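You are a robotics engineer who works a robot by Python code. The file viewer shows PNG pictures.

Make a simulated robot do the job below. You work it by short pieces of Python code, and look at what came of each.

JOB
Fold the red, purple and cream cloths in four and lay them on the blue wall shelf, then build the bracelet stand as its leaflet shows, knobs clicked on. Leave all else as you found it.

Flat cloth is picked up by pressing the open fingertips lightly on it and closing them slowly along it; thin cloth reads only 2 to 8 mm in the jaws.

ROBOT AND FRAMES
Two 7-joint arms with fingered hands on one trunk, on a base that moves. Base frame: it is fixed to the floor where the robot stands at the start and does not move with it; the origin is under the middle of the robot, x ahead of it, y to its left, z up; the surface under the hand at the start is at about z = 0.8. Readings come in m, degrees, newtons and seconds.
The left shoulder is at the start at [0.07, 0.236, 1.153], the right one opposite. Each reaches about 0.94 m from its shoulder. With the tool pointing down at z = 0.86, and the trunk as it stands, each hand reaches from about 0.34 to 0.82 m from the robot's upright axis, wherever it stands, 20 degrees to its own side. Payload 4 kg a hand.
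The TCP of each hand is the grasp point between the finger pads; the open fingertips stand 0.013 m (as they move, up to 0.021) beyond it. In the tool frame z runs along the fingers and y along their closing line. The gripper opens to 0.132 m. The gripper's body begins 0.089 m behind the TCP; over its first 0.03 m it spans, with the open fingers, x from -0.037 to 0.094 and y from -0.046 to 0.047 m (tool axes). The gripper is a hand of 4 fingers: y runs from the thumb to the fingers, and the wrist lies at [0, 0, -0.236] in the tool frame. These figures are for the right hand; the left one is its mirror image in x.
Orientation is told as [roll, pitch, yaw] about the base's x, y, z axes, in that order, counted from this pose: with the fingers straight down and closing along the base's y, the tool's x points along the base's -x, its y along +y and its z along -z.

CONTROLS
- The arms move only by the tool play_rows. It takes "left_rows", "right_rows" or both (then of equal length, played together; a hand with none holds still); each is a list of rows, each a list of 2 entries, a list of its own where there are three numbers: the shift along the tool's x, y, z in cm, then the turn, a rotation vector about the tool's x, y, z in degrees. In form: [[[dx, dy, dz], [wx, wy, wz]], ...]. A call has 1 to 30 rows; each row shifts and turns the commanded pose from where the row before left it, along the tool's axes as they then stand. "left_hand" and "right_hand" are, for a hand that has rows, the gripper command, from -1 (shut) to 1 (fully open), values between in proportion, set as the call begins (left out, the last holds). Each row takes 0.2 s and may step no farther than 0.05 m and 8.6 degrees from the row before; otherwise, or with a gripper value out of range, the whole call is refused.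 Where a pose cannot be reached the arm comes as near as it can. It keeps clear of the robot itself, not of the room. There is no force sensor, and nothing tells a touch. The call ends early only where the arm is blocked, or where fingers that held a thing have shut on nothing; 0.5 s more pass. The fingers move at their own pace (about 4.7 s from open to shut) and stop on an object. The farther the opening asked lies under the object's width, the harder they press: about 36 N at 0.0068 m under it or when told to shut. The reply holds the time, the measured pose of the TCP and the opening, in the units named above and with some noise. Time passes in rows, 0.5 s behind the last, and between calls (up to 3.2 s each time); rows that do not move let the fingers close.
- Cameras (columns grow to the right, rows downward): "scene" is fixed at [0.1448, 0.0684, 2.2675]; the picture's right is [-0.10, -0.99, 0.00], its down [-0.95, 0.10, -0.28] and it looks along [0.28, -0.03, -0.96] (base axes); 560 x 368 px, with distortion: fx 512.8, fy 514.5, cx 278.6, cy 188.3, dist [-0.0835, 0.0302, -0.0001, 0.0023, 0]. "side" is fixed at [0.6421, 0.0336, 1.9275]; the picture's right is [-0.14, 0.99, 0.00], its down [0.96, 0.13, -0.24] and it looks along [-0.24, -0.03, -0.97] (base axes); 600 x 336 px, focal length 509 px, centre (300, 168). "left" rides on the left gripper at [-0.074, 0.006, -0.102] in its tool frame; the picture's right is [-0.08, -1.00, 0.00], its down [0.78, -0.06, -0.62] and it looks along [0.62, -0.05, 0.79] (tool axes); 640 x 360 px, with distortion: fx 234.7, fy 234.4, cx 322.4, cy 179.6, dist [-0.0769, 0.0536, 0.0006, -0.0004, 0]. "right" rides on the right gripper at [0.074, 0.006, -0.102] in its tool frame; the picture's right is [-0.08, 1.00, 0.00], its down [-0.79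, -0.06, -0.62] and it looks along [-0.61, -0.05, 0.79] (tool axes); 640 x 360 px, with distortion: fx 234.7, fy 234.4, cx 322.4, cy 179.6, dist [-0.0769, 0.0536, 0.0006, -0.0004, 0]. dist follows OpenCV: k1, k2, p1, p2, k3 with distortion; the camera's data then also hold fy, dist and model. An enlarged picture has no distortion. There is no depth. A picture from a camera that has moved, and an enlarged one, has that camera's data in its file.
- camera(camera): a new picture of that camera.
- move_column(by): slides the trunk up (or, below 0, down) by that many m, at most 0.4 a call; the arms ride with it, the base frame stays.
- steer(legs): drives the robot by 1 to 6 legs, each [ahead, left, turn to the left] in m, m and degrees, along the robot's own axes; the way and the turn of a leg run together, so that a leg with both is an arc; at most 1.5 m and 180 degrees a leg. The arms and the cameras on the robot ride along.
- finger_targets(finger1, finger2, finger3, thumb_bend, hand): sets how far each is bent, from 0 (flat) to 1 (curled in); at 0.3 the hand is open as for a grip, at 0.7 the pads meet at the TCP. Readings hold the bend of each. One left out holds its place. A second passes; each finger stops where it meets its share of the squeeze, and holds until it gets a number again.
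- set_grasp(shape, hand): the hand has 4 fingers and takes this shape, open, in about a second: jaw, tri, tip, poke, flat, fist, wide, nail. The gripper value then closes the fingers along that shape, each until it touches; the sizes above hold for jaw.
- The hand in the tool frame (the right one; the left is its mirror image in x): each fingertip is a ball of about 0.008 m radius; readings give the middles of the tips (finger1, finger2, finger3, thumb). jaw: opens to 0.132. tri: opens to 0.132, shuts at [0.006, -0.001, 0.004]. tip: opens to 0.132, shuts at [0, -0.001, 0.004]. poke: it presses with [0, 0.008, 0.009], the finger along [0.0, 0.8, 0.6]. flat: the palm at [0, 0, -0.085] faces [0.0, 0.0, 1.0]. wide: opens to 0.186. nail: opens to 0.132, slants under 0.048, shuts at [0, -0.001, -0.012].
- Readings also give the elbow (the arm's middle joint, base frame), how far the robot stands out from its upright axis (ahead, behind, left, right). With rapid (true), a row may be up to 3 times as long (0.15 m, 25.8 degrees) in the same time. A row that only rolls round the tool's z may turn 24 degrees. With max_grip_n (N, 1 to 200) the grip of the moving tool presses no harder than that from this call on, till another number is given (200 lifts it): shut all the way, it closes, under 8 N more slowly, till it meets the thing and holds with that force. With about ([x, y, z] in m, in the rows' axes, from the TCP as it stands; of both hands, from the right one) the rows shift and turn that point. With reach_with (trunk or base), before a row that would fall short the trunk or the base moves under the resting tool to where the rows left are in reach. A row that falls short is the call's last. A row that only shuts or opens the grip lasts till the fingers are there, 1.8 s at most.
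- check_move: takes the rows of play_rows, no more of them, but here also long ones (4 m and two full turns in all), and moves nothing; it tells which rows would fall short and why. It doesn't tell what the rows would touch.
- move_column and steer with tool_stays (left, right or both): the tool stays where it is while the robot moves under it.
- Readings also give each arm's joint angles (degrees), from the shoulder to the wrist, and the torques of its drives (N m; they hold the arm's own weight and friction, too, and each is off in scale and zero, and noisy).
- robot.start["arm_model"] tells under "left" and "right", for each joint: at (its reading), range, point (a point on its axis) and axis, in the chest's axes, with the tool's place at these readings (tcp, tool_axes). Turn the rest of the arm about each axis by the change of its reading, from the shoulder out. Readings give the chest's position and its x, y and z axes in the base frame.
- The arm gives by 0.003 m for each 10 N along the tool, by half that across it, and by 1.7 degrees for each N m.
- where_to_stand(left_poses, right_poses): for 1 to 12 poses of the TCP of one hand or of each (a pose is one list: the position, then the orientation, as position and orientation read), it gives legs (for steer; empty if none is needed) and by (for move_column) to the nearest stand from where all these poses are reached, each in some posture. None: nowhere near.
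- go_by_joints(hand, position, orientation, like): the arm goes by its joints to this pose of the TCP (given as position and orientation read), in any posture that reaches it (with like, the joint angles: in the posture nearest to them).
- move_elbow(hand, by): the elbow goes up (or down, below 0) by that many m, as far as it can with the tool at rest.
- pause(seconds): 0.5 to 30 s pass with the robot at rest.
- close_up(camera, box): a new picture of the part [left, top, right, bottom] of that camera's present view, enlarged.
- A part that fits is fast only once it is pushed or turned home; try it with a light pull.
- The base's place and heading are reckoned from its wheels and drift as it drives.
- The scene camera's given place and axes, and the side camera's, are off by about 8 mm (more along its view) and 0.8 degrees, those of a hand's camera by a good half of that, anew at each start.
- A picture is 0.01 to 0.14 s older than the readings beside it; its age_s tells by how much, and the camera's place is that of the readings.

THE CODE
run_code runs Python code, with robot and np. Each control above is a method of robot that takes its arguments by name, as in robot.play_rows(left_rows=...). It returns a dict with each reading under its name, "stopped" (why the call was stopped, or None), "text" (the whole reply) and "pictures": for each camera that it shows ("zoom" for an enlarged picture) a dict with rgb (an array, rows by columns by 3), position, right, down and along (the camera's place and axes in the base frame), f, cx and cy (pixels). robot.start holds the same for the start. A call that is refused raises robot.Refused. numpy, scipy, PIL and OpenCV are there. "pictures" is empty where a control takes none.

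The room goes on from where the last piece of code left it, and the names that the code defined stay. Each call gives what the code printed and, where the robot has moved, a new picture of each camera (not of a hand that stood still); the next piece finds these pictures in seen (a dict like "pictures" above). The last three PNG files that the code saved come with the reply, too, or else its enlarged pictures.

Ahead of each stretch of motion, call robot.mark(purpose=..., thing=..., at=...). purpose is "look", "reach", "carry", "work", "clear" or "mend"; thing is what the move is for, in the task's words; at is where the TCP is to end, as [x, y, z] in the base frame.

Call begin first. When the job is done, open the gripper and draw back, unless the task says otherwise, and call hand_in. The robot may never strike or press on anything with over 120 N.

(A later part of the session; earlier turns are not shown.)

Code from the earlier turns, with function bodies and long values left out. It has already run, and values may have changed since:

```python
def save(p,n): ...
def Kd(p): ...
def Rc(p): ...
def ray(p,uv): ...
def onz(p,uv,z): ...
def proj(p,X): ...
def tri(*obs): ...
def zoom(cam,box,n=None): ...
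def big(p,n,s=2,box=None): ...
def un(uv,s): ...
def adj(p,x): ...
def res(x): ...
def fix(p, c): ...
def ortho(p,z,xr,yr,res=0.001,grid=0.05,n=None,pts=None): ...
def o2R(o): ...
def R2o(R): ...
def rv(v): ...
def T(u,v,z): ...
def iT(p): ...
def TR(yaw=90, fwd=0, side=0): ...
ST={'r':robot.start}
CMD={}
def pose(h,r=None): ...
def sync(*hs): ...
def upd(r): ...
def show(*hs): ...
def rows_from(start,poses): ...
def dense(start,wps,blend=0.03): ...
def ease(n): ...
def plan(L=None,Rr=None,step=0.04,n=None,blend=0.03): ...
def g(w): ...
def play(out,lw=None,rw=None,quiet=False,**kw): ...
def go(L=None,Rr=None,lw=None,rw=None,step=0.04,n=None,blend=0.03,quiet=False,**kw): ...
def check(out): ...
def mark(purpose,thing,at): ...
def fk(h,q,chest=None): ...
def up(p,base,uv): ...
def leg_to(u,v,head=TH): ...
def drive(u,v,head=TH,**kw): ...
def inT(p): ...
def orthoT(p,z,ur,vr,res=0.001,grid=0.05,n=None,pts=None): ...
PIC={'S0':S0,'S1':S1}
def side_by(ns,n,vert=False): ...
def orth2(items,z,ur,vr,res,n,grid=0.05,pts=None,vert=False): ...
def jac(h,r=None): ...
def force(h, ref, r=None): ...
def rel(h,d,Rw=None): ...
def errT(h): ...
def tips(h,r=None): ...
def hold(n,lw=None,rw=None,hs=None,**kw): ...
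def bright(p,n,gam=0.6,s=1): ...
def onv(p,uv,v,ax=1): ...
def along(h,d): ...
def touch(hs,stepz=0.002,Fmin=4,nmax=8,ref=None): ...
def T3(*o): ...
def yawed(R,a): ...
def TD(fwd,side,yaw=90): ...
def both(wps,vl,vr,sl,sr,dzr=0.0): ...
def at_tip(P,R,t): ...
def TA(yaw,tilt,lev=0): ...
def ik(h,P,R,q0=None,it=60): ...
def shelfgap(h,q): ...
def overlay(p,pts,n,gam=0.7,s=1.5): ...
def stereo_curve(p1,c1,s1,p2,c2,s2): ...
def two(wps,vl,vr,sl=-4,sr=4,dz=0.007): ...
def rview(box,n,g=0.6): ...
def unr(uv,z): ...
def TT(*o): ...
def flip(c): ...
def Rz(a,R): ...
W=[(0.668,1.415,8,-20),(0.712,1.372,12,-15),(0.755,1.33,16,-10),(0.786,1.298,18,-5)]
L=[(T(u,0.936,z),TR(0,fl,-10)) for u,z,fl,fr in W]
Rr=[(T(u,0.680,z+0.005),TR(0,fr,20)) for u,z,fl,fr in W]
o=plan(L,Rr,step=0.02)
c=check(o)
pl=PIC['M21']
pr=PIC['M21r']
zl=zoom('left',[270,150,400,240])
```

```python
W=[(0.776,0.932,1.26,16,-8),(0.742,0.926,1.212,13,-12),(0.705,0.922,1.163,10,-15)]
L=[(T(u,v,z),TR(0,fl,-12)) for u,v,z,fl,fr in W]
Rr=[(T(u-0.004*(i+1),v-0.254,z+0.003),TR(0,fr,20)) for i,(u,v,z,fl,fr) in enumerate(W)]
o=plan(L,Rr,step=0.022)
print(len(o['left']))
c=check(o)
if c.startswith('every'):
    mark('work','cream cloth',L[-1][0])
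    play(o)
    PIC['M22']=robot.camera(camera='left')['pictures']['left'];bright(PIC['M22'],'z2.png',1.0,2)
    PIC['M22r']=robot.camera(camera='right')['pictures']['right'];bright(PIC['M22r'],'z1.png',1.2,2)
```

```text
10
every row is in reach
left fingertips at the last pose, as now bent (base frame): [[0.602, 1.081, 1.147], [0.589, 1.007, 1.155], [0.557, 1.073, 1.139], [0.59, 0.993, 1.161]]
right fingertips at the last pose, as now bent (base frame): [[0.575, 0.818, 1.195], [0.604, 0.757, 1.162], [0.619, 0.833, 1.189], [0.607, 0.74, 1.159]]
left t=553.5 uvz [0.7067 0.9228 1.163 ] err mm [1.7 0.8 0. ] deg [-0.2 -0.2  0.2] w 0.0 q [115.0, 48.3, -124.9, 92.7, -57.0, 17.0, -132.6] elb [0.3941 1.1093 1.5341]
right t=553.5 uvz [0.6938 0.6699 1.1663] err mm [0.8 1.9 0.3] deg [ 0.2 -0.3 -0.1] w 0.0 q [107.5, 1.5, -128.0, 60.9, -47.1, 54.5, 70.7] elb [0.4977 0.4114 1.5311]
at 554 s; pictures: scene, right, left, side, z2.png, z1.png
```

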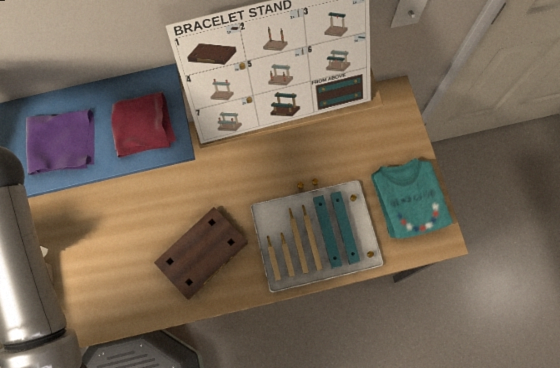

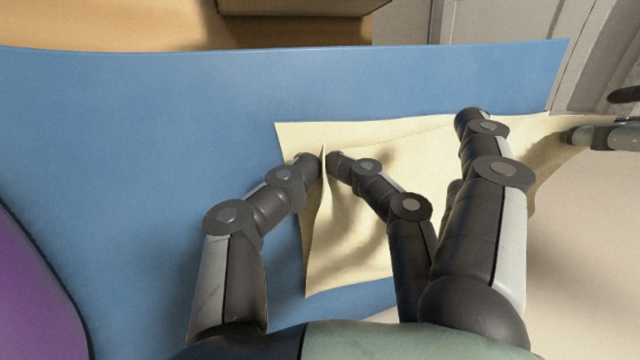

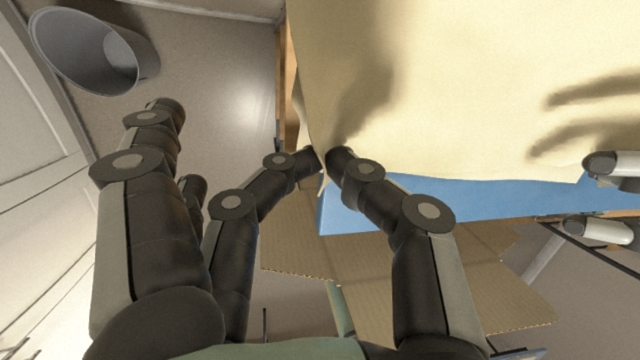

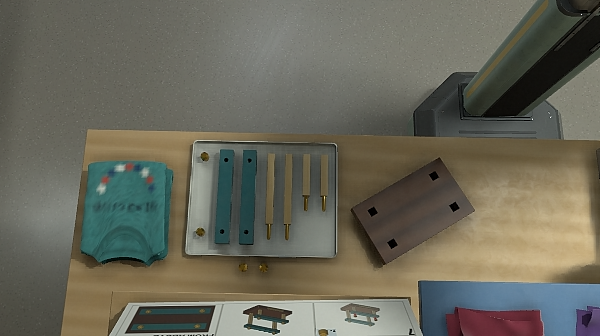

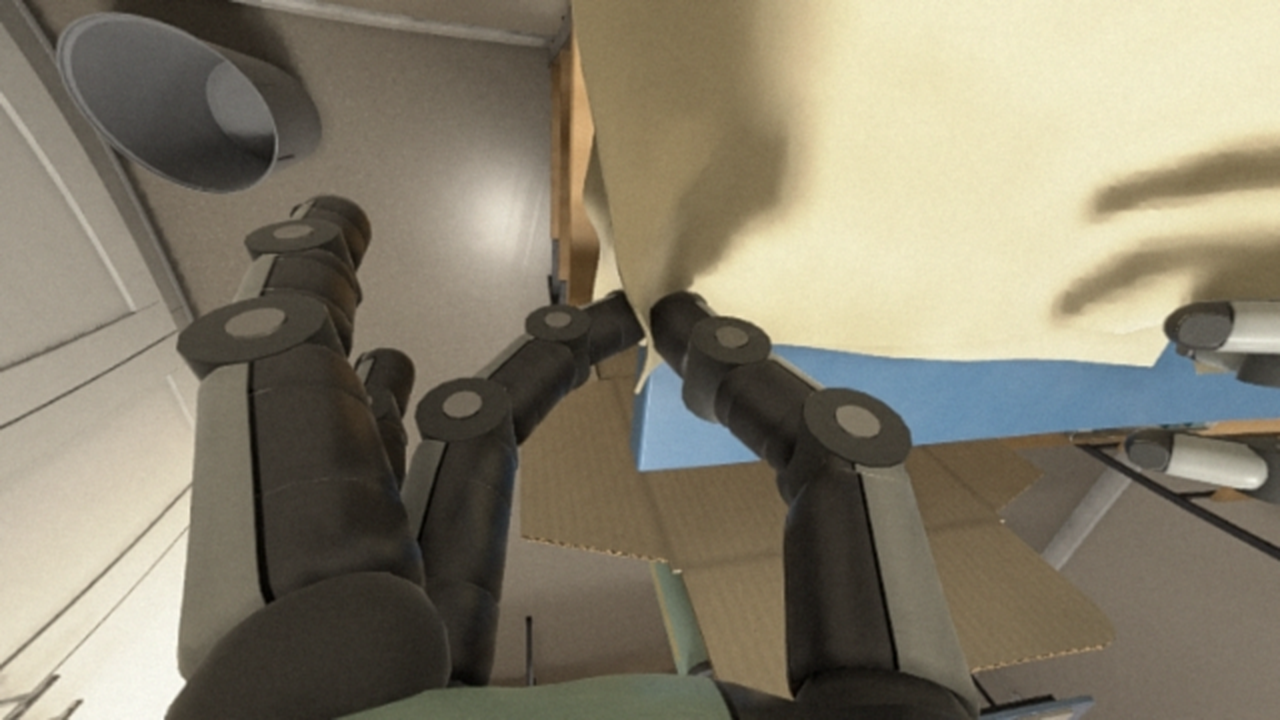

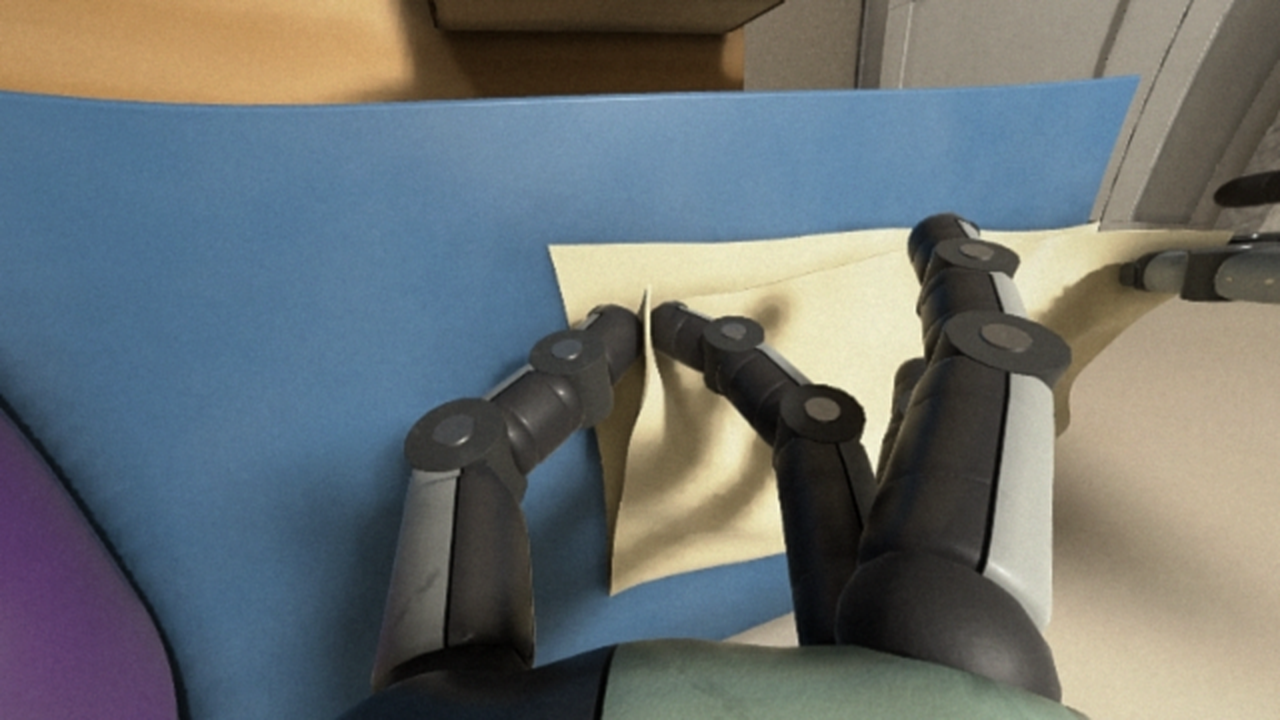

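```python
pl=PIC['M22'];pr=PIC['M22r']
for nm,uv,z in [('BR',(549,245),1.134),('foldR',(612,595),1.14),('fold',(785,552),1.14),('topedge',(700,296),1.15),('topedge',(800,277),1.142),('topedge',(880,253),1.138),('near',(880,229),1.134),('nearL',(1095,224),1.134),('corner',(1138,75),1.133),('right',(596,430),1.134)]:
    print(nm,np.round(iT(onz(pr,un(uv,2),z)),3))
for nm,uv,z in [('BR',(1155,366),1.13),('near',(780,346),1.132),('near',(950,359),1.132),('leftedge',(572,2),1.14),('leftbot',(585,190),1.125),('corner',(640,470),1.128)]:
    print(nm,np.round(iT(onz(pl,un(uv,2),z)),3))
print(tips('left'),tips('right'))
```

```text
BR [0.669 0.652 1.134]
foldR [0.811 0.655 1.14 ]
fold [0.822 0.739 1.14 ]
topedge [0.688 0.694 1.15 ]
topedge [0.69  0.736 1.142]
topedge [0.687 0.776 1.138]
near [0.678 0.778 1.134]
nearL [0.69  0.908 1.134]
corner [0.632 0.902 1.133]
right [0.736 0.659 1.134]
BR [0.669 0.641 1.13 ]
near [0.688 0.862 1.132]
near [0.679 0.776 1.132]
leftedge [0.784 0.941 1.14 ]
leftbot [0.74  0.935 1.125]
corner [0.63  0.911 1.128]
[[0.7299 0.9993 1.1468]
 [0.7075 0.9269 1.1546]
 [0.6848 0.9965 1.138 ]
 [0.7077 0.9131 1.1608]] [[0.6706 0.7427 1.1943]
 [0.6917 0.6781 1.1615]
 [0.7162 0.7533 1.1885]
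 [0.6926 0.6612 1.1589]]
at 554 s; pictures: none, as the robot has not moved
```

```python
mark('work','cream cloth',T(0.681,0.665,1.162))
go([rel('left',[-0.003,0,-0.002])],[rel('right',[-0.012,-0.003,-0.004])],n=3,quiet=True)
mark('clear','cream cloth',T(0.62,0.37,1.27))
hold(5,lw=0.03,rw=0.026,quiet=True)
L=[(T(0.702,0.935,1.195),TR(0,10,-15)),(T(0.735,0.975,1.185),TR(0,6,-45))]
Rr=[(T(0.679,0.655,1.20),TR(0,-10,20)),(T(0.67,0.56,1.26),TR(35,5,20)),(T(0.64,0.40,1.27),TR(85,12,20))]
o=plan(L,Rr,step=0.04)
c=check(o);print(len(o['left']))
if c.startswith('every'):
    mark('reach','cream cloth',T(0.745,0.925,1.135))
    play(o,lw=0.055,rw=0.06)
    PIC['M23']=robot.camera(camera='left')['pictures']['left'];bright(PIC['M23'],'z2.png',1.0,2)
    PIC['M23r']=rview([230,120,430,270],'z1.png',1.0)
```

```text
every row is in reach
left fingertips at the last pose, as now bent (base frame): [[0.623, 1.142, 1.123], [0.611, 1.071, 1.165], [0.578, 1.134, 1.12], [0.614, 1.038, 1.201]]
right fingertips at the last pose, as now bent (base frame): [[0.484, 0.454, 1.255], [0.567, 0.479, 1.262], [0.483, 0.497, 1.272], [0.611, 0.477, 1.27]]
16
left t=561.0 uvz [0.7363 0.9757 1.1852] err mm [1.3 0.7 0.2] deg [ 0.3 -0.1 -0. ] w 0.0551 q [104.0, 51.6, -123.4, 62.2, -47.2, 58.6, -149.3] elb [0.3927 1.1225 1.4849]
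right t=561.0 uvz [0.641  0.4015 1.2701] err mm [1.  1.5 0.1] deg [0.  0.1 0.2] w 0.0594 q [131.0, 55.5, -123.9, 111.3, -58.2, 22.2, -23.4] elb [0.3366 0.124  1.575 ]
at 561 s; pictures: scene, right, left, side, z2.png, z1.png
```

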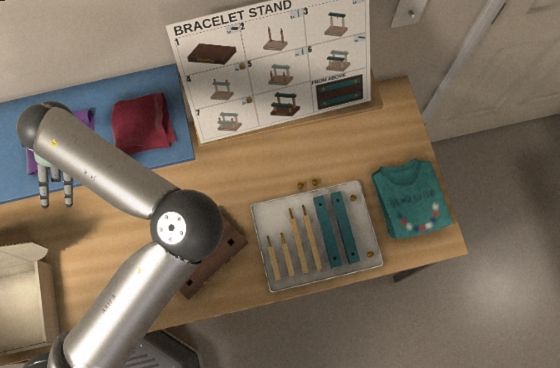

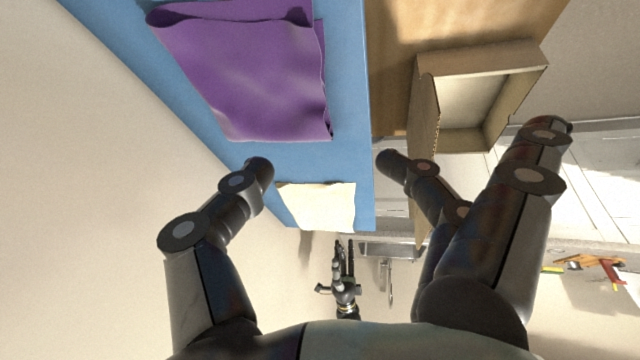

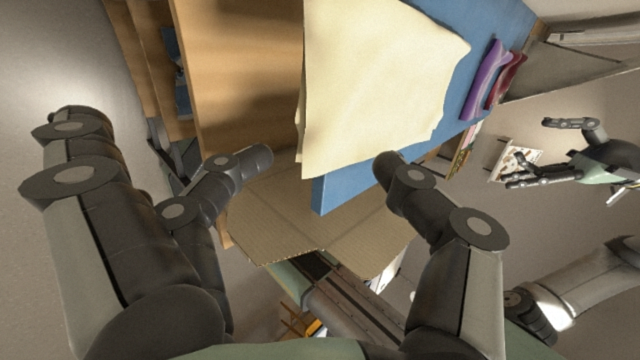

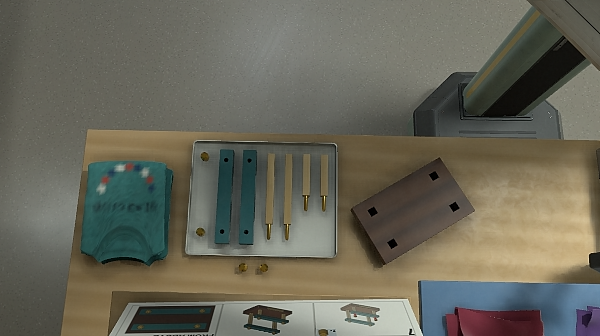

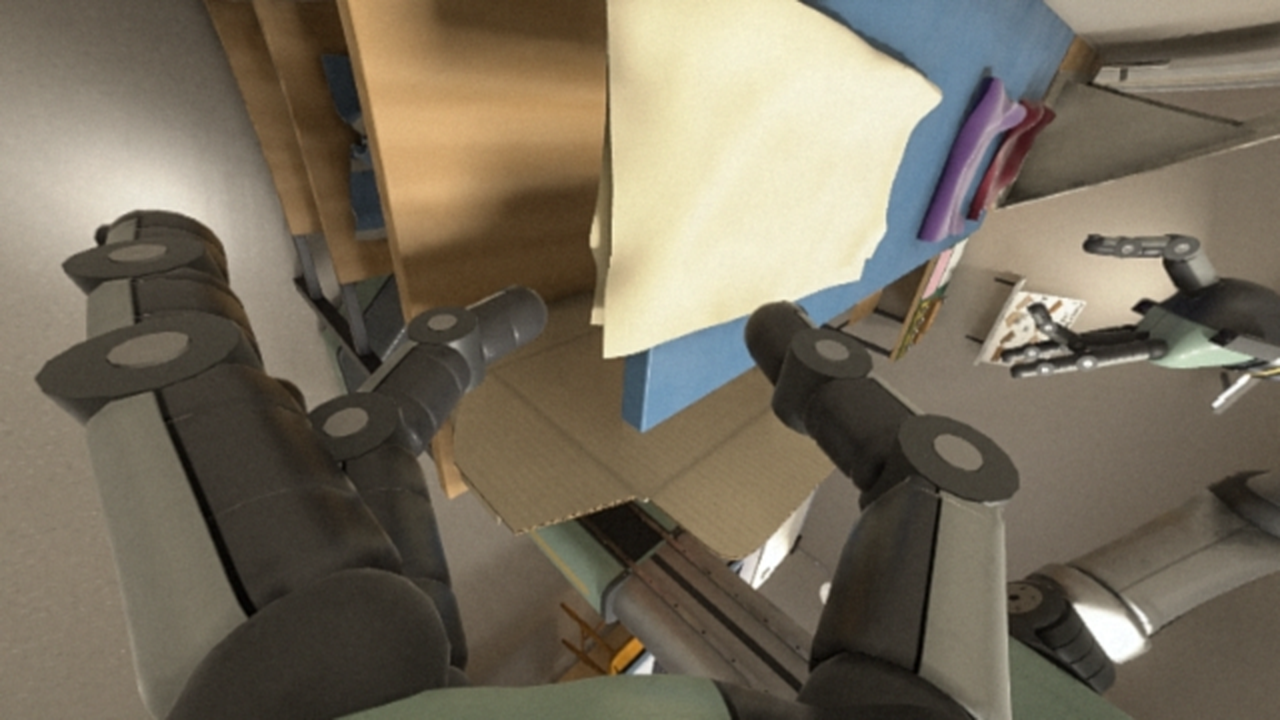

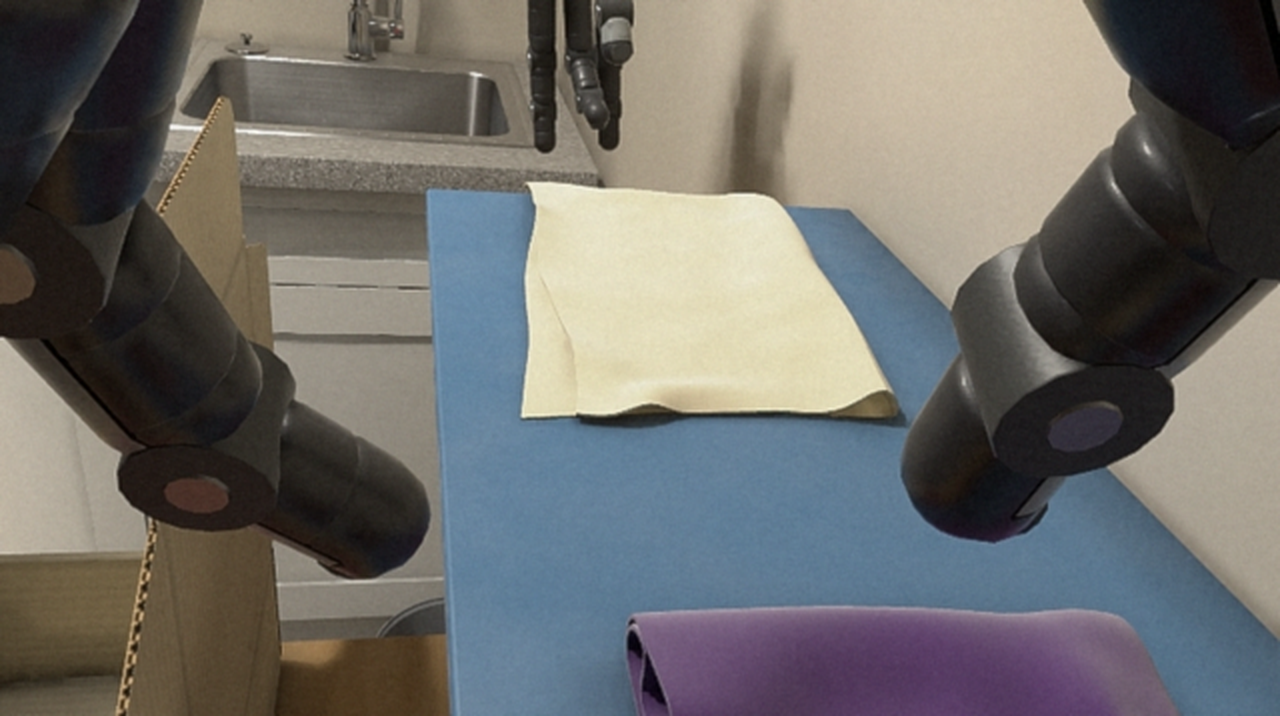

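```python
pl=PIC['M23'];zr=PIC['M23r']
T3((pl,un((604,358),2)),(zr,unr((526,183),zr)))
for nm,uv in [('topcorner',(604,358)),('botcorner',(591,324)),('top',(614,180)),('bot',(590,240)),('bot',(606,120)),('top',(608,2)),('shelf',(644,350)),('shelfc',(642,432))]:
    print(nm,[np.round(iT(onz(pl,un(uv,2),z)),3) for z in (1.12,1.128,1.135)])
for nm,uv,z in [('BR',(522,416),1.134),('TR',(578,414),1.135),('fold',(898,410),1.138),('foldL',(785,205),1.138),('corner',(427,190),1.133)]:
    print(nm,np.round(iT(onz(zr,unr(uv,zr),z)),3))
print('via left: BR',np.round(iT(onz(pl,un((860,281),2),1.129)),3),'fold',np.round(iT(onz(pl,un((942,97),2),1.135)),3))
```

```text
[0.6897 0.9383 1.1275] [0.001, 0.001]
topcorner [array([0.682, 0.931, 1.12 ]), array([0.689, 0.939, 1.128]), array([0.695, 0.945, 1.135])]
botcorner [array([0.703, 0.94 , 1.12 ]), array([0.708, 0.946, 1.128]), array([0.713, 0.952, 1.135])]
top [array([0.762, 0.93 , 1.12 ]), array([0.764, 0.937, 1.128]), array([0.766, 0.943, 1.135])]
bot [array([0.741, 0.941, 1.12 ]), array([0.744, 0.948, 1.128]), array([0.747, 0.953, 1.135])]
bot [array([0.784, 0.935, 1.12 ]), array([0.784, 0.942, 1.128]), array([0.785, 0.948, 1.135])]
top [array([0.818, 0.935, 1.12 ]), array([0.817, 0.942, 1.128]), array([0.816, 0.948, 1.135])]
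shelf [array([0.676, 0.904, 1.12 ]), array([0.684, 0.913, 1.128]), array([0.69 , 0.921, 1.135])]
shelfc [array([0.619, 0.9  , 1.12 ]), array([0.629, 0.909, 1.128]), array([0.638, 0.917, 1.135])]
BR [0.657 0.648 1.134]
TR [0.678 0.648 1.135]
fold [0.807 0.648 1.138]
foldL [0.838 0.893 1.138]
corner [0.631 0.897 1.133]
via left: BR [0.654 0.635 1.129] fold [0.802 0.605 1.135]
at 561 s; pictures: none, as the robot has not moved
```

```python
Rg=TR(-3,4,-64)
L=[(T(0.752,0.965,1.147),Rg),(T(0.755,0.927,1.133),Rg)]
Rr=[(T(0.60,0.27,1.27),TR(90,12,15))]
o=plan(L,Rr,step=0.025)
c=check(o);print(len(o['left']))
# fold path
def foldpath(u0=0.755,u1=0.724,v1=0.654):
    W=[(0.927,1.133,-64),(0.905,1.185,-52),(0.86,1.235,-30),(0.795,1.256,-5),(0.73,1.24,16),(0.68,1.20,32),(v1,1.163,40)]
    return [(T(u0+(u1-u0)*(0.927-v)/(0.927-v1),v,z),TR(-3,4+6*min(1,(0.927-v)/0.13),s)) for v,z,s in W]
FP=foldpath()
o2={'left':o['left']+FP[1:],'right':o['right']+[o['right'][-1]]*6}
check(o2)
```

```text
every row is in reach
left fingertips at the last pose, as now bent (base frame): [[0.658, 1.073, 1.049], [0.638, 1.024, 1.099], [0.612, 1.065, 1.045], [0.638, 0.994, 1.165]]
right fingertips at the last pose, as now bent (base frame): [[0.463, 0.311, 1.254], [0.527, 0.342, 1.257], [0.458, 0.355, 1.266], [0.603, 0.346, 1.274]]
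8
left hand would fall short: row 13, 14 (row 13: joint 2, 5 at its end (1 is at the shoulder); short by 0.008 m and 2.0 degrees; no clear posture reaches the last pose from here; it does with the base 0.0 m ahead and -0.1 to the left; it does with the tool turned by [-15.0, 0.0, -1.0] degrees about the base axes; with reach_with the robot looks for a place from which the rows are in reach)
left fingertips at the last pose, as now bent (base frame): [[0.657, 0.807, 1.24], [0.639, 0.769, 1.182], [0.611, 0.808, 1.236], [0.641, 0.712, 1.136]]
right fingertips at the last pose, as now bent (base frame): [[0.463, 0.311, 1.254], [0.527, 0.342, 1.257], [0.458, 0.355, 1.266], [0.603, 0.346, 1.274]]
at 561 s; pictures: scene, side
```

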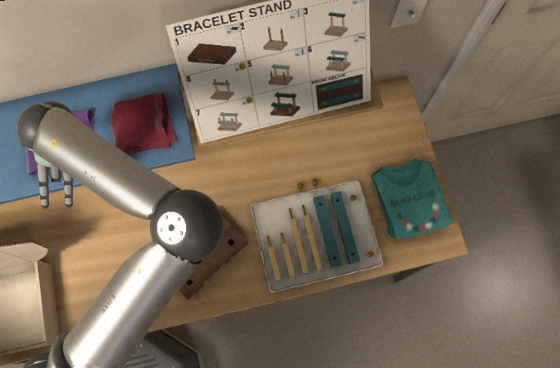

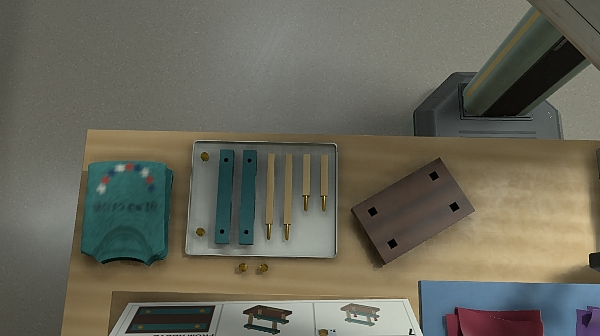

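```python
mark('reach','cream cloth',L[-1][0])
play(o,lw=0.032)
zl=zoom('left',[230,60,430,240]);bright(zl,'z2.png',1.0,2);print(tips('left'))
for s_end,f_end in [(25,10),(30,20),(34,25)]:
    W=[(0.927,1.133,-64),(0.905,1.185,-52),(0.86,1.235,-32),(0.795,1.256,-10),(0.73,1.24,8),(0.68,1.20,s_end-6),(0.654,1.163,s_end)]
    FP=[(T(0.755-0.031*(0.927-v)/0.273,v,z),TR(-3,4+(f_end-4)*min(1,(0.927-v)/0.2),s)) for v,z,s in W]
    o3=plan(FP[1:],step=0.04);print(s_end,f_end,len(o3['left']));c=check(o3)
```

```text
left t=563.1 uvz [0.7558 0.9267 1.1336] err mm [ 0.8 -0.3  0.6] deg [ 0.1  0.1 -0.2] w 0.0329 q [82.8, 43.5, -111.8, 43.6, -32.5, 76.6, -147.4] elb [0.4275 1.0849 1.399 ]
right t=563.1 uvz [0.6008 0.2712 1.2695] err mm [ 0.8  1.2 -0.5] deg [0.4 0.1 0.1] w 0.0594 q [136.7, 70.8, -124.6, 109.8, -75.1, 21.4, -48.1] elb [0.2682 0.0759 1.5329]
[[0.7838 0.9844 1.0495]
 [0.7579 0.9328 1.1101]
 [0.7378 0.9814 1.0455]
 [0.7558 0.9122 1.1555]]
25 10 16
every row is in reach
left fingertips at the last pose, as now bent (base frame): [[0.655, 0.825, 1.222], [0.639, 0.762, 1.168], [0.609, 0.825, 1.214], [0.642, 0.716, 1.148]]
30 20 16
every row is in reach
left fingertips at the last pose, as now bent (base frame): [[0.652, 0.817, 1.233], [0.64, 0.761, 1.171], [0.609, 0.821, 1.219], [0.642, 0.718, 1.146]]
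34 25 17
every row is in reach
left fingertips at the last pose, as now bent (base frame): [[0.651, 0.811, 1.239], [0.64, 0.76, 1.173], [0.609, 0.818, 1.223], [0.642, 0.719, 1.145]]
at 563 s; pictures: scene, right, left, side, z2.png
```

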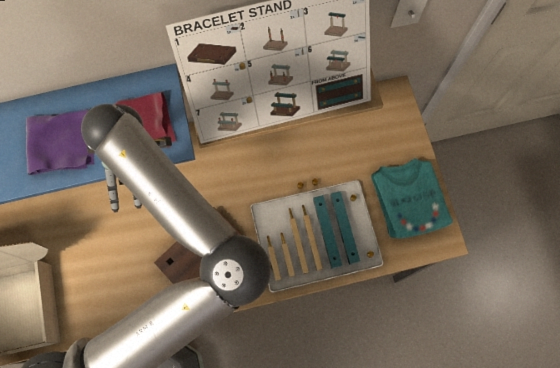

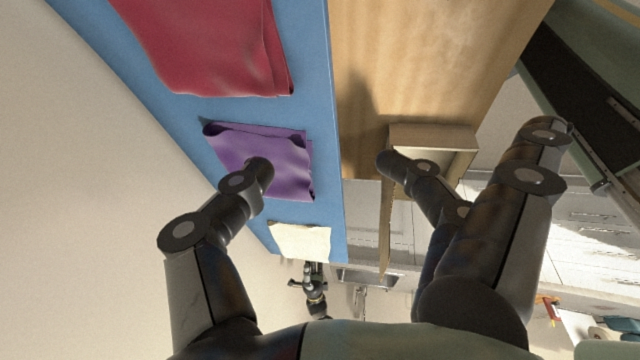

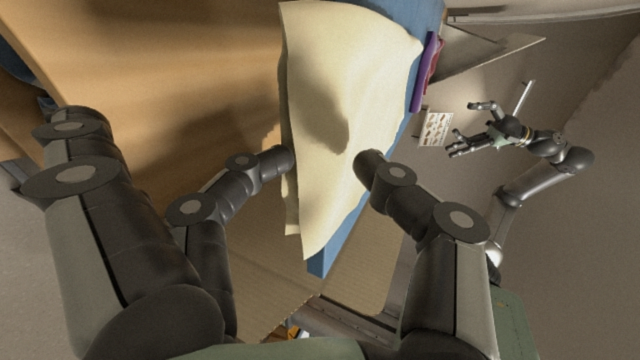

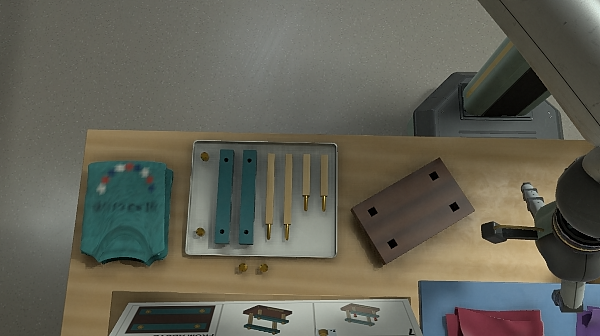

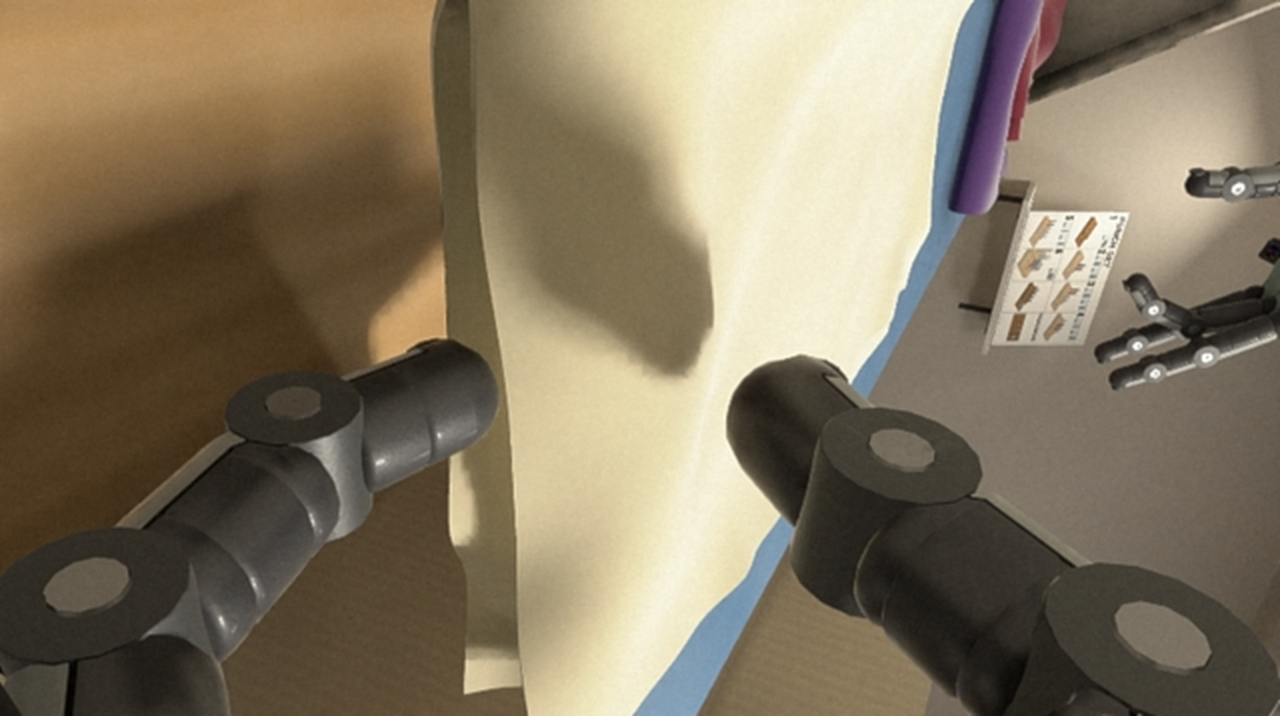

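```python
PIC['M24z']=zl;pl=PIC['M23']
T3((zl,un((465,693),2)),(pl,un((591,324),2)))
p24=robot.camera(camera='left')['pictures']['left']
T3((p24,(304,261)),(pl,un((604,358),2)))
print('bottom');stereo_curve(zl,[(450,520),(446,300),(440,180),(433,60)],2,pl,[(591,324),(597,270),(590,240),(598,190),(606,120),(606,2)],2)
print('top');stereo_curve(zl,[(518,600),(505,380),(478,150)],2,pl,[(604,358),(606,280),(614,200),(612,100),(608,2)],2)
for uv in [(446,300),(450,520),(433,60)]:
    print([np.round(iT(onz(zl,un(uv,2),z)),3) for z in (1.10,1.105,1.11,1.115)])
```

```text
[0.6927 0.9272 1.1053] [0.0002, 0.0002]
[0.6882 0.9379 1.1272] [0.0, 0.0]
bottom
(450, 520) [0.738 0.932 1.109] [0.0, 0.0]
(446, 300) [0.77  0.923 1.106] [0.0001, 0.0001]
(440, 180) [0.787 0.922 1.105] [0.0, 0.0]
(433, 60) [0.802 0.924 1.107] [0.0002, 0.0002]
top
(518, 600) [0.728 0.933 1.122] [0.0, 0.0]
(505, 380) [0.763 0.928 1.118] [0.0, 0.0]
(478, 150) [0.794 0.93  1.117] [0.0, 0.0]
[array([0.766, 0.916, 1.1  ]), array([0.77 , 0.922, 1.105]), array([0.773, 0.929, 1.11 ]), array([0.777, 0.936, 1.115])]
[array([0.727, 0.92 , 1.1  ]), array([0.733, 0.926, 1.105]), array([0.739, 0.933, 1.11 ]), array([0.745, 0.939, 1.115])]
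[array([0.8  , 0.914, 1.1  ]), array([0.802, 0.921, 1.105]), array([0.803, 0.928, 1.11 ]), array([0.804, 0.935, 1.115])]
at 563 s; pictures: none, as the robot has not moved
```

```python
Rg=TR(-3,4,-70)
def fing(v,z,w,u=0.757): return at_tip((u,v,z),Rg,(0,w/2+0.008,0.0055))
L=[fing(0.942,1.090,0.055)]
L2=[fing(0.917,1.085,0.055),fing(0.9215,1.100,0.055),fing(0.9225,1.119,0.055)]
o=plan(L,n=5)
keep=CMD['left'];CMD['left']=L[-1];o2=plan(L2,n=8,blend=0.006);CMD['left']=keep
oo={'left':o['left']+o2['left']}
c=check(oo)
if c.startswith('every'):
    mark('reach','cream cloth',L2[-1][0])
    ref=ST['r']
    play(oo,lw=0.055)
    zl=zoom('left',[200,60,400,240]);bright(zl,'z2.png',1.0,2);print(tips('left'),force('left',ref))
```

```text
every row is in reach
left fingertips at the last pose, as now bent (base frame): [[0.66, 1.053, 1.064], [0.64, 1.005, 1.13], [0.615, 1.044, 1.061], [0.639, 0.988, 1.177]]
left t=566.0 uvz [0.7551 0.9158 1.1548] err mm [0.4 0.4 0.7] deg [-0.   0.2 -0.1] w 0.0551 q [80.8, 44.5, -106.8, 44.1, -31.0, 79.4, -144.8] elb [0.4238 1.0883 1.3919]
[[0.7829 0.9642 1.065 ]
 [0.7571 0.9227 1.1202]
 [0.7368 0.9608 1.0615]
 [0.7534 0.8991 1.1876]] [ 0.1692  0.1403 -0.1349]
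at 566 s; pictures: scene, left, side, z2.png
```

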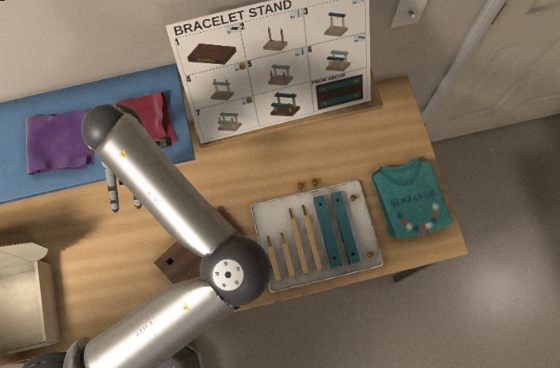

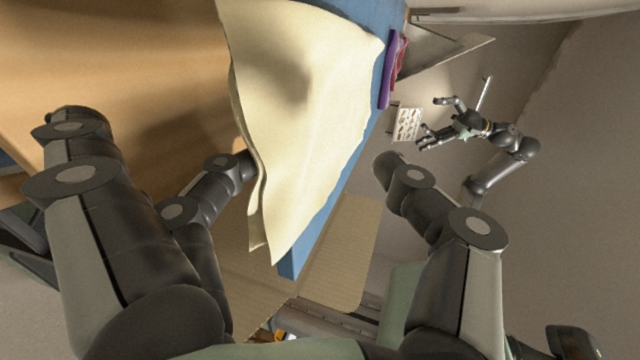

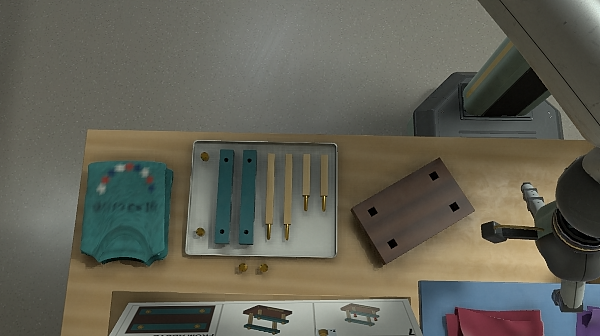

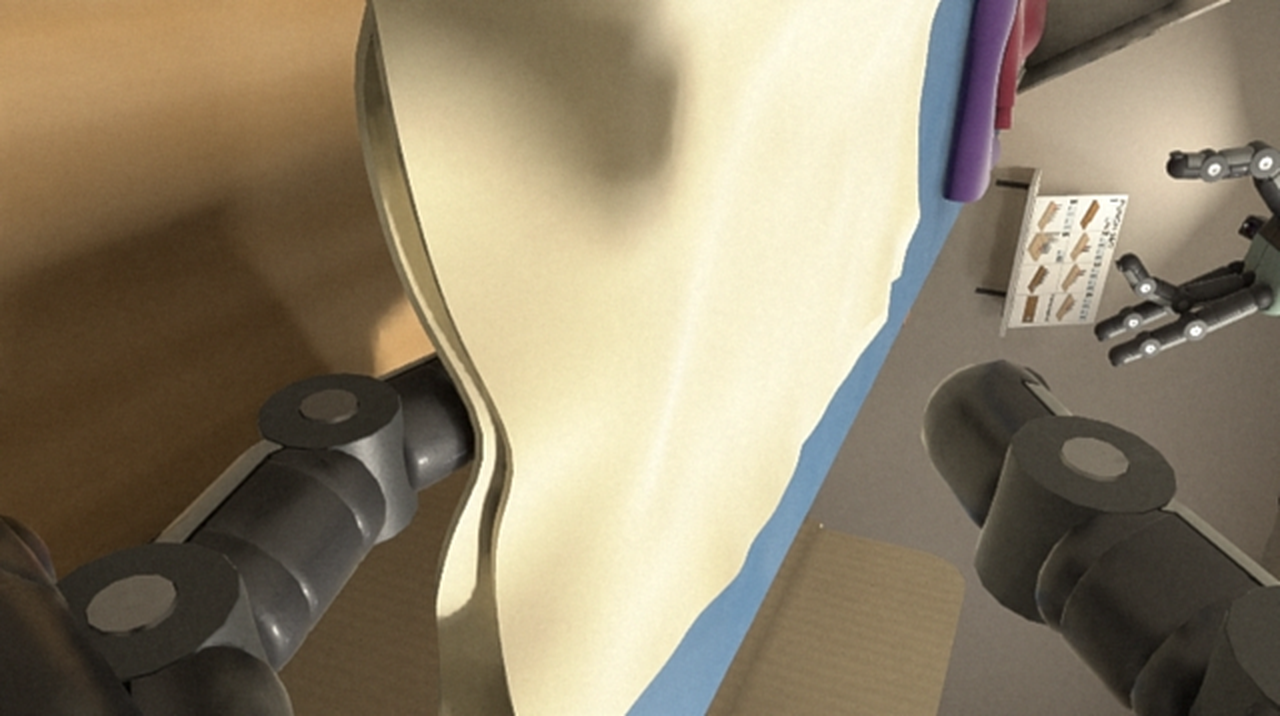

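```python
a=CMD['left'];b=fing(0.9235,1.125,0.002)
ts=[0.12,0.24,0.36,0.47,0.58,0.69,0.79,0.88,0.95,1,1,1,1,1]
play({'left':[(a[0]+(b[0]-a[0])*t,Rg) for t in ts]},lw=0)
zl=zoom('left',[200,40,420,260]);bright(zl,'z2.png',1.0,2);print(tips('left'),force('left',ref))
```

```text
left t=569.3 uvz [0.757  0.9257 1.1365] err mm [0.8 0.2 1.2] deg [-0.1  0.2 -0.2] w 0.0 q [78.4, 41.7, -108.4, 37.7, -27.6, 83.3, -144.2] elb [0.4313 1.0755 1.378 ]
[[0.7838 0.9676 1.0501]
 [0.7576 0.9235 1.1254]
 [0.7382 0.965  1.0461]
 [0.7573 0.9187 1.1422]] [ 0.6829 -0.3004  2.3088]
at 569 s; pictures: scene, left, side, z2.png
```

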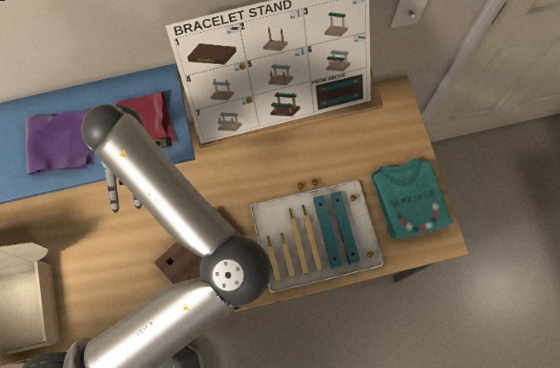

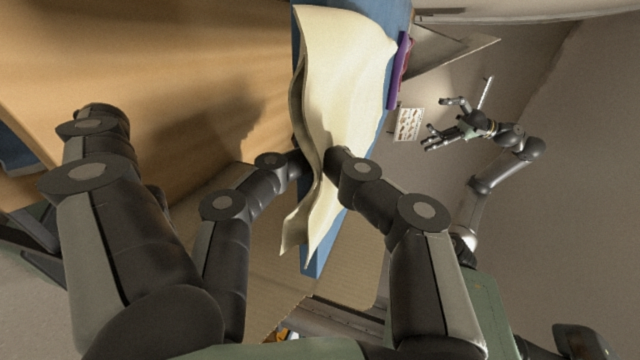

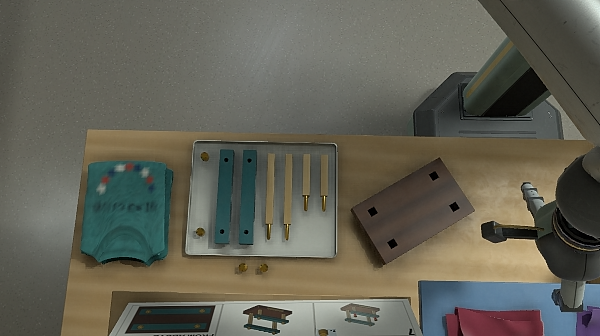

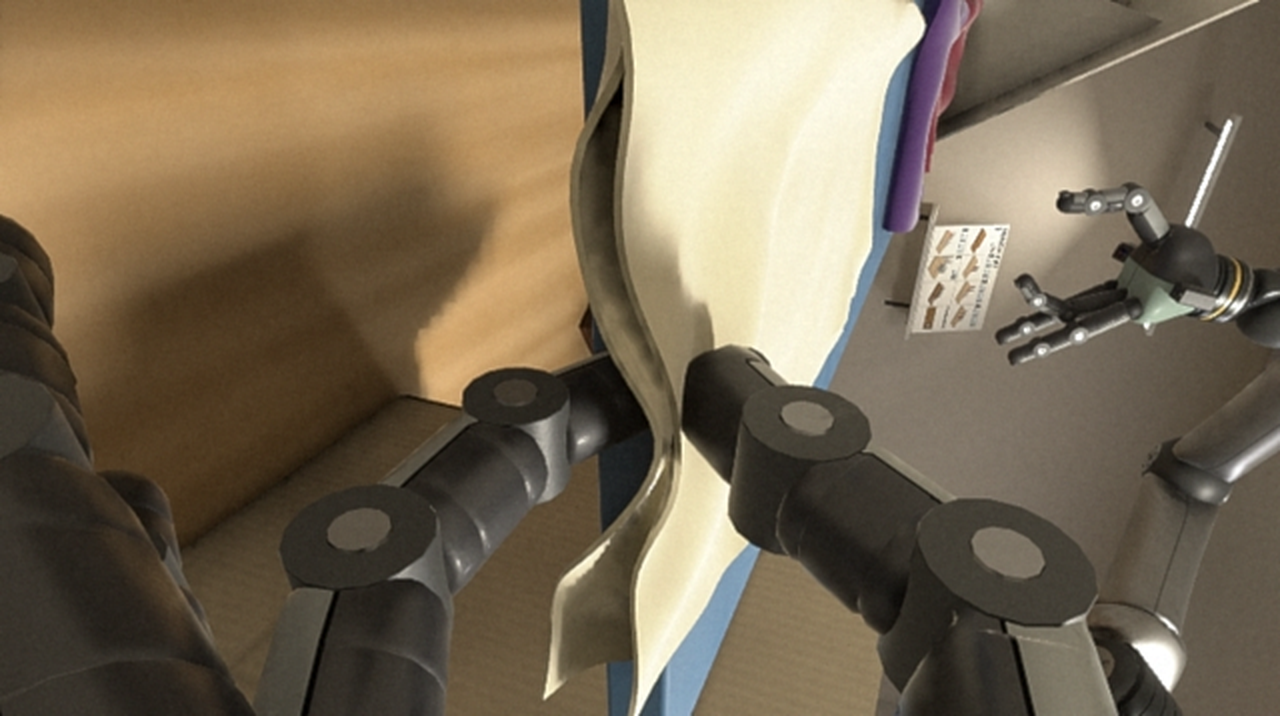

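```python
def fp(v,z,s,f=None): return (T(0.757-0.031*(0.927-v)/0.273,v,z),TR(-3,f if f is not None else 4+12*min(1,(0.927-v)/0.2),s))
FP=[fp(0.923,1.158,-66),fp(0.902,1.195,-52),fp(0.858,1.24,-32),fp(0.795,1.258,-10),fp(0.735,1.243,8)]
o=plan(FP,step=0.035);print(len(o['left']))
c=check(o)
if c.startswith('every'):
    mark('work','cream cloth',T(0.726,0.654,1.163))
    play(o)
    PIC['M25']=robot.camera(camera='left')['pictures']['left'];bright(PIC['M25'],'z2.png',1.0,2)
    PIC['M25r']=rview([240,170,380,300],'z1.png',1.0)
```

```text
15
every row is in reach
left fingertips at the last pose, as now bent (base frame): [[0.654, 0.915, 1.271], [0.642, 0.831, 1.239], [0.61, 0.913, 1.258], [0.643, 0.813, 1.237]]
left t=573.5 uvz [0.736  0.7344 1.2425] err mm [ 0.8 -0.6 -0.5] deg [ 0.3 -0.2  0.1] w 0.0 q [119.3, 11.6, -119.2, 83.5, -72.7, 13.2, -115.0] elb [0.4683 0.9096 1.6008]
at 574 s; pictures: scene, left, side, z2.png, z1.png
```

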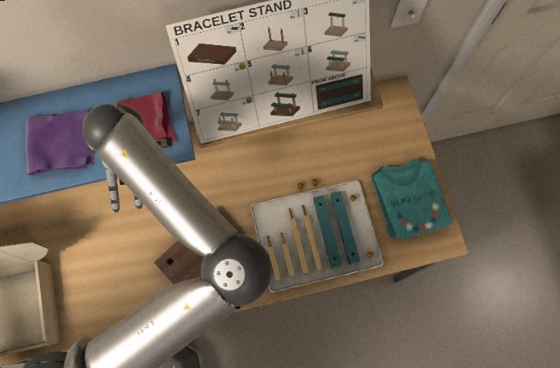

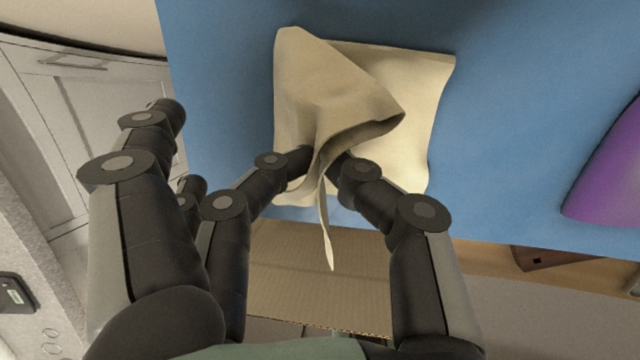

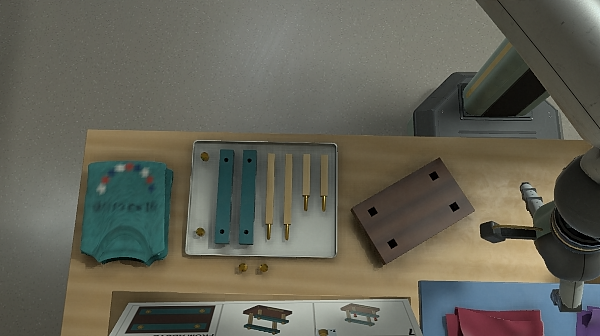

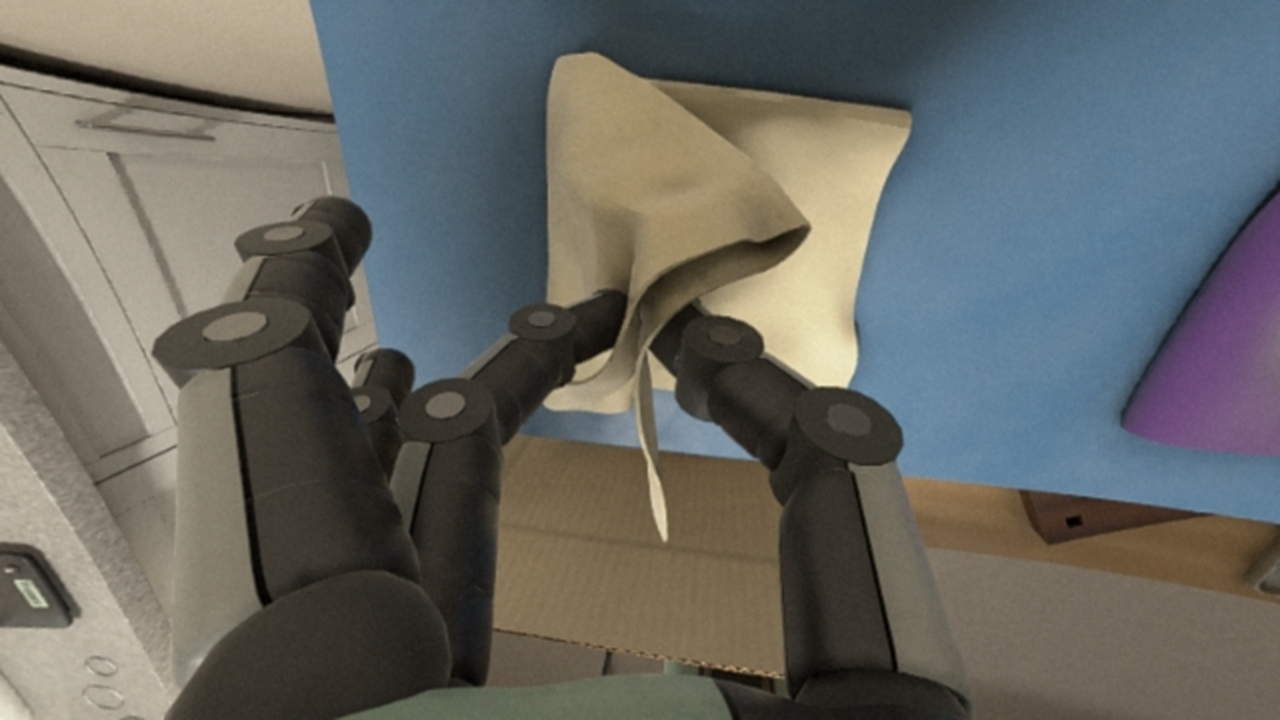

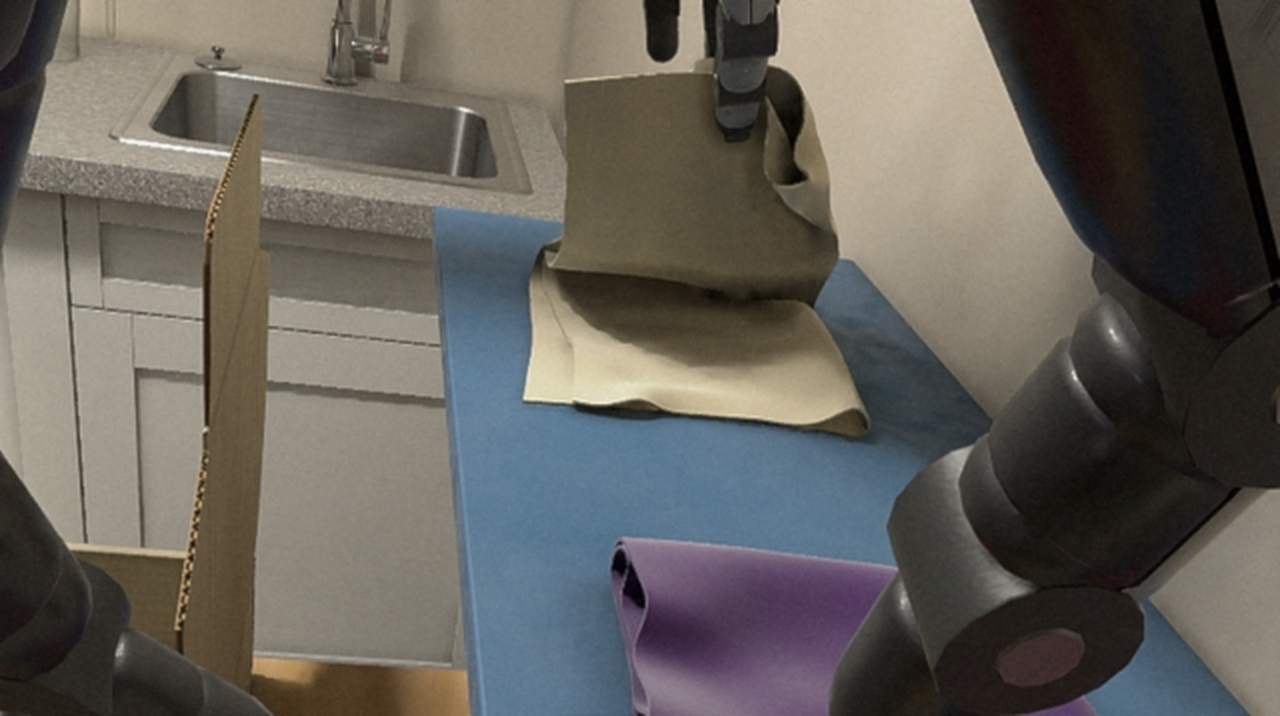

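```python
pl=PIC['M25'];zr=PIC['M25r']
for nm,uv,z in [('farR',(911,115),1.136),('edge',(872,220),1.131),('edge',(856,310),1.131),('edge',(850,385),1.131),('far',(660,80),1.135),('near',(670,390),1.13),('creaseN',(548,400),1.14),('creaseF',(556,60),1.15),('shelfend',(310,2),1.128),('front',(520,437),1.128),('purple',(1123,425),1.133)]:
    print(nm,np.round(iT(onz(pl,un(uv,2),z)),3))
for nm,uv,z in [('BR',(524,401),1.134),('TR',(575,403),1.135),('fold',(868,430),1.136)]:
    print(nm,np.round(iT(onz(zr,unr(uv,zr),z)),3))
T3((pl,un((665,541),2)),(zr,unr((566,80),zr)));T3((pl,un((809,228),2)),(zr,unr((805,181),zr)));print(tips('left'))
```

```text
farR [0.804 0.642 1.136]
edge [0.762 0.647 1.131]
edge [0.719 0.647 1.131]
edge [0.679 0.642 1.131]
far [0.816 0.746 1.135]
near [0.667 0.735 1.13 ]
creaseN [0.66  0.801 1.14 ]
creaseF [0.821 0.787 1.15 ]
shelfend [0.847 0.908 1.128]
front [0.626 0.825 1.128]
purple [0.67  0.512 1.133]
BR [0.654 0.645 1.134]
TR [0.675 0.647 1.135]
fold [0.805 0.651 1.136]
[0.6637 0.7271 1.2395] [0.0007, 0.0007]
[0.7645 0.6934 1.2231] [0.0016, 0.0016]
[[0.7628 0.8081 1.2581]
 [0.7379 0.7448 1.2384]
 [0.7196 0.813  1.2451]
 [0.737  0.7285 1.237 ]]
at 574 s; pictures: none, as the robot has not moved
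```

```python
FP=[(T(0.730,0.688,1.21),TR(-2,18,22)),(T(0.726,0.657,1.166),TR(-3,16,29))]
o=plan(FP,step=0.022);print(len(o['left']))
c=check(o)
if c.startswith('every'):
    play(o)
    PIC['M26']=robot.camera(camera='left')['pictures']['left'];bright(PIC['M26'],'z2.png',1.0,2)
    PIC['M26r']=rview([240,170,380,300],'z1.png',1.0)
```

```text
8
every row is in reach
left fingertips at the last pose, as now bent (base frame): [[0.66, 0.808, 1.206], [0.642, 0.753, 1.165], [0.615, 0.811, 1.196], [0.643, 0.738, 1.158]]
left t=576.5 uvz [0.7267 0.6576 1.1655] err mm [ 0.7  0.6 -0.5] deg [ 0.2 -0.1 -0.1] w 0.0 q [109.7, -20.9, -134.0, 59.2, -79.8, 18.3, -114.5] elb [0.4654 0.7218 1.5311]
at 576 s; pictures: scene, left, side, z2.png, z1.png
```

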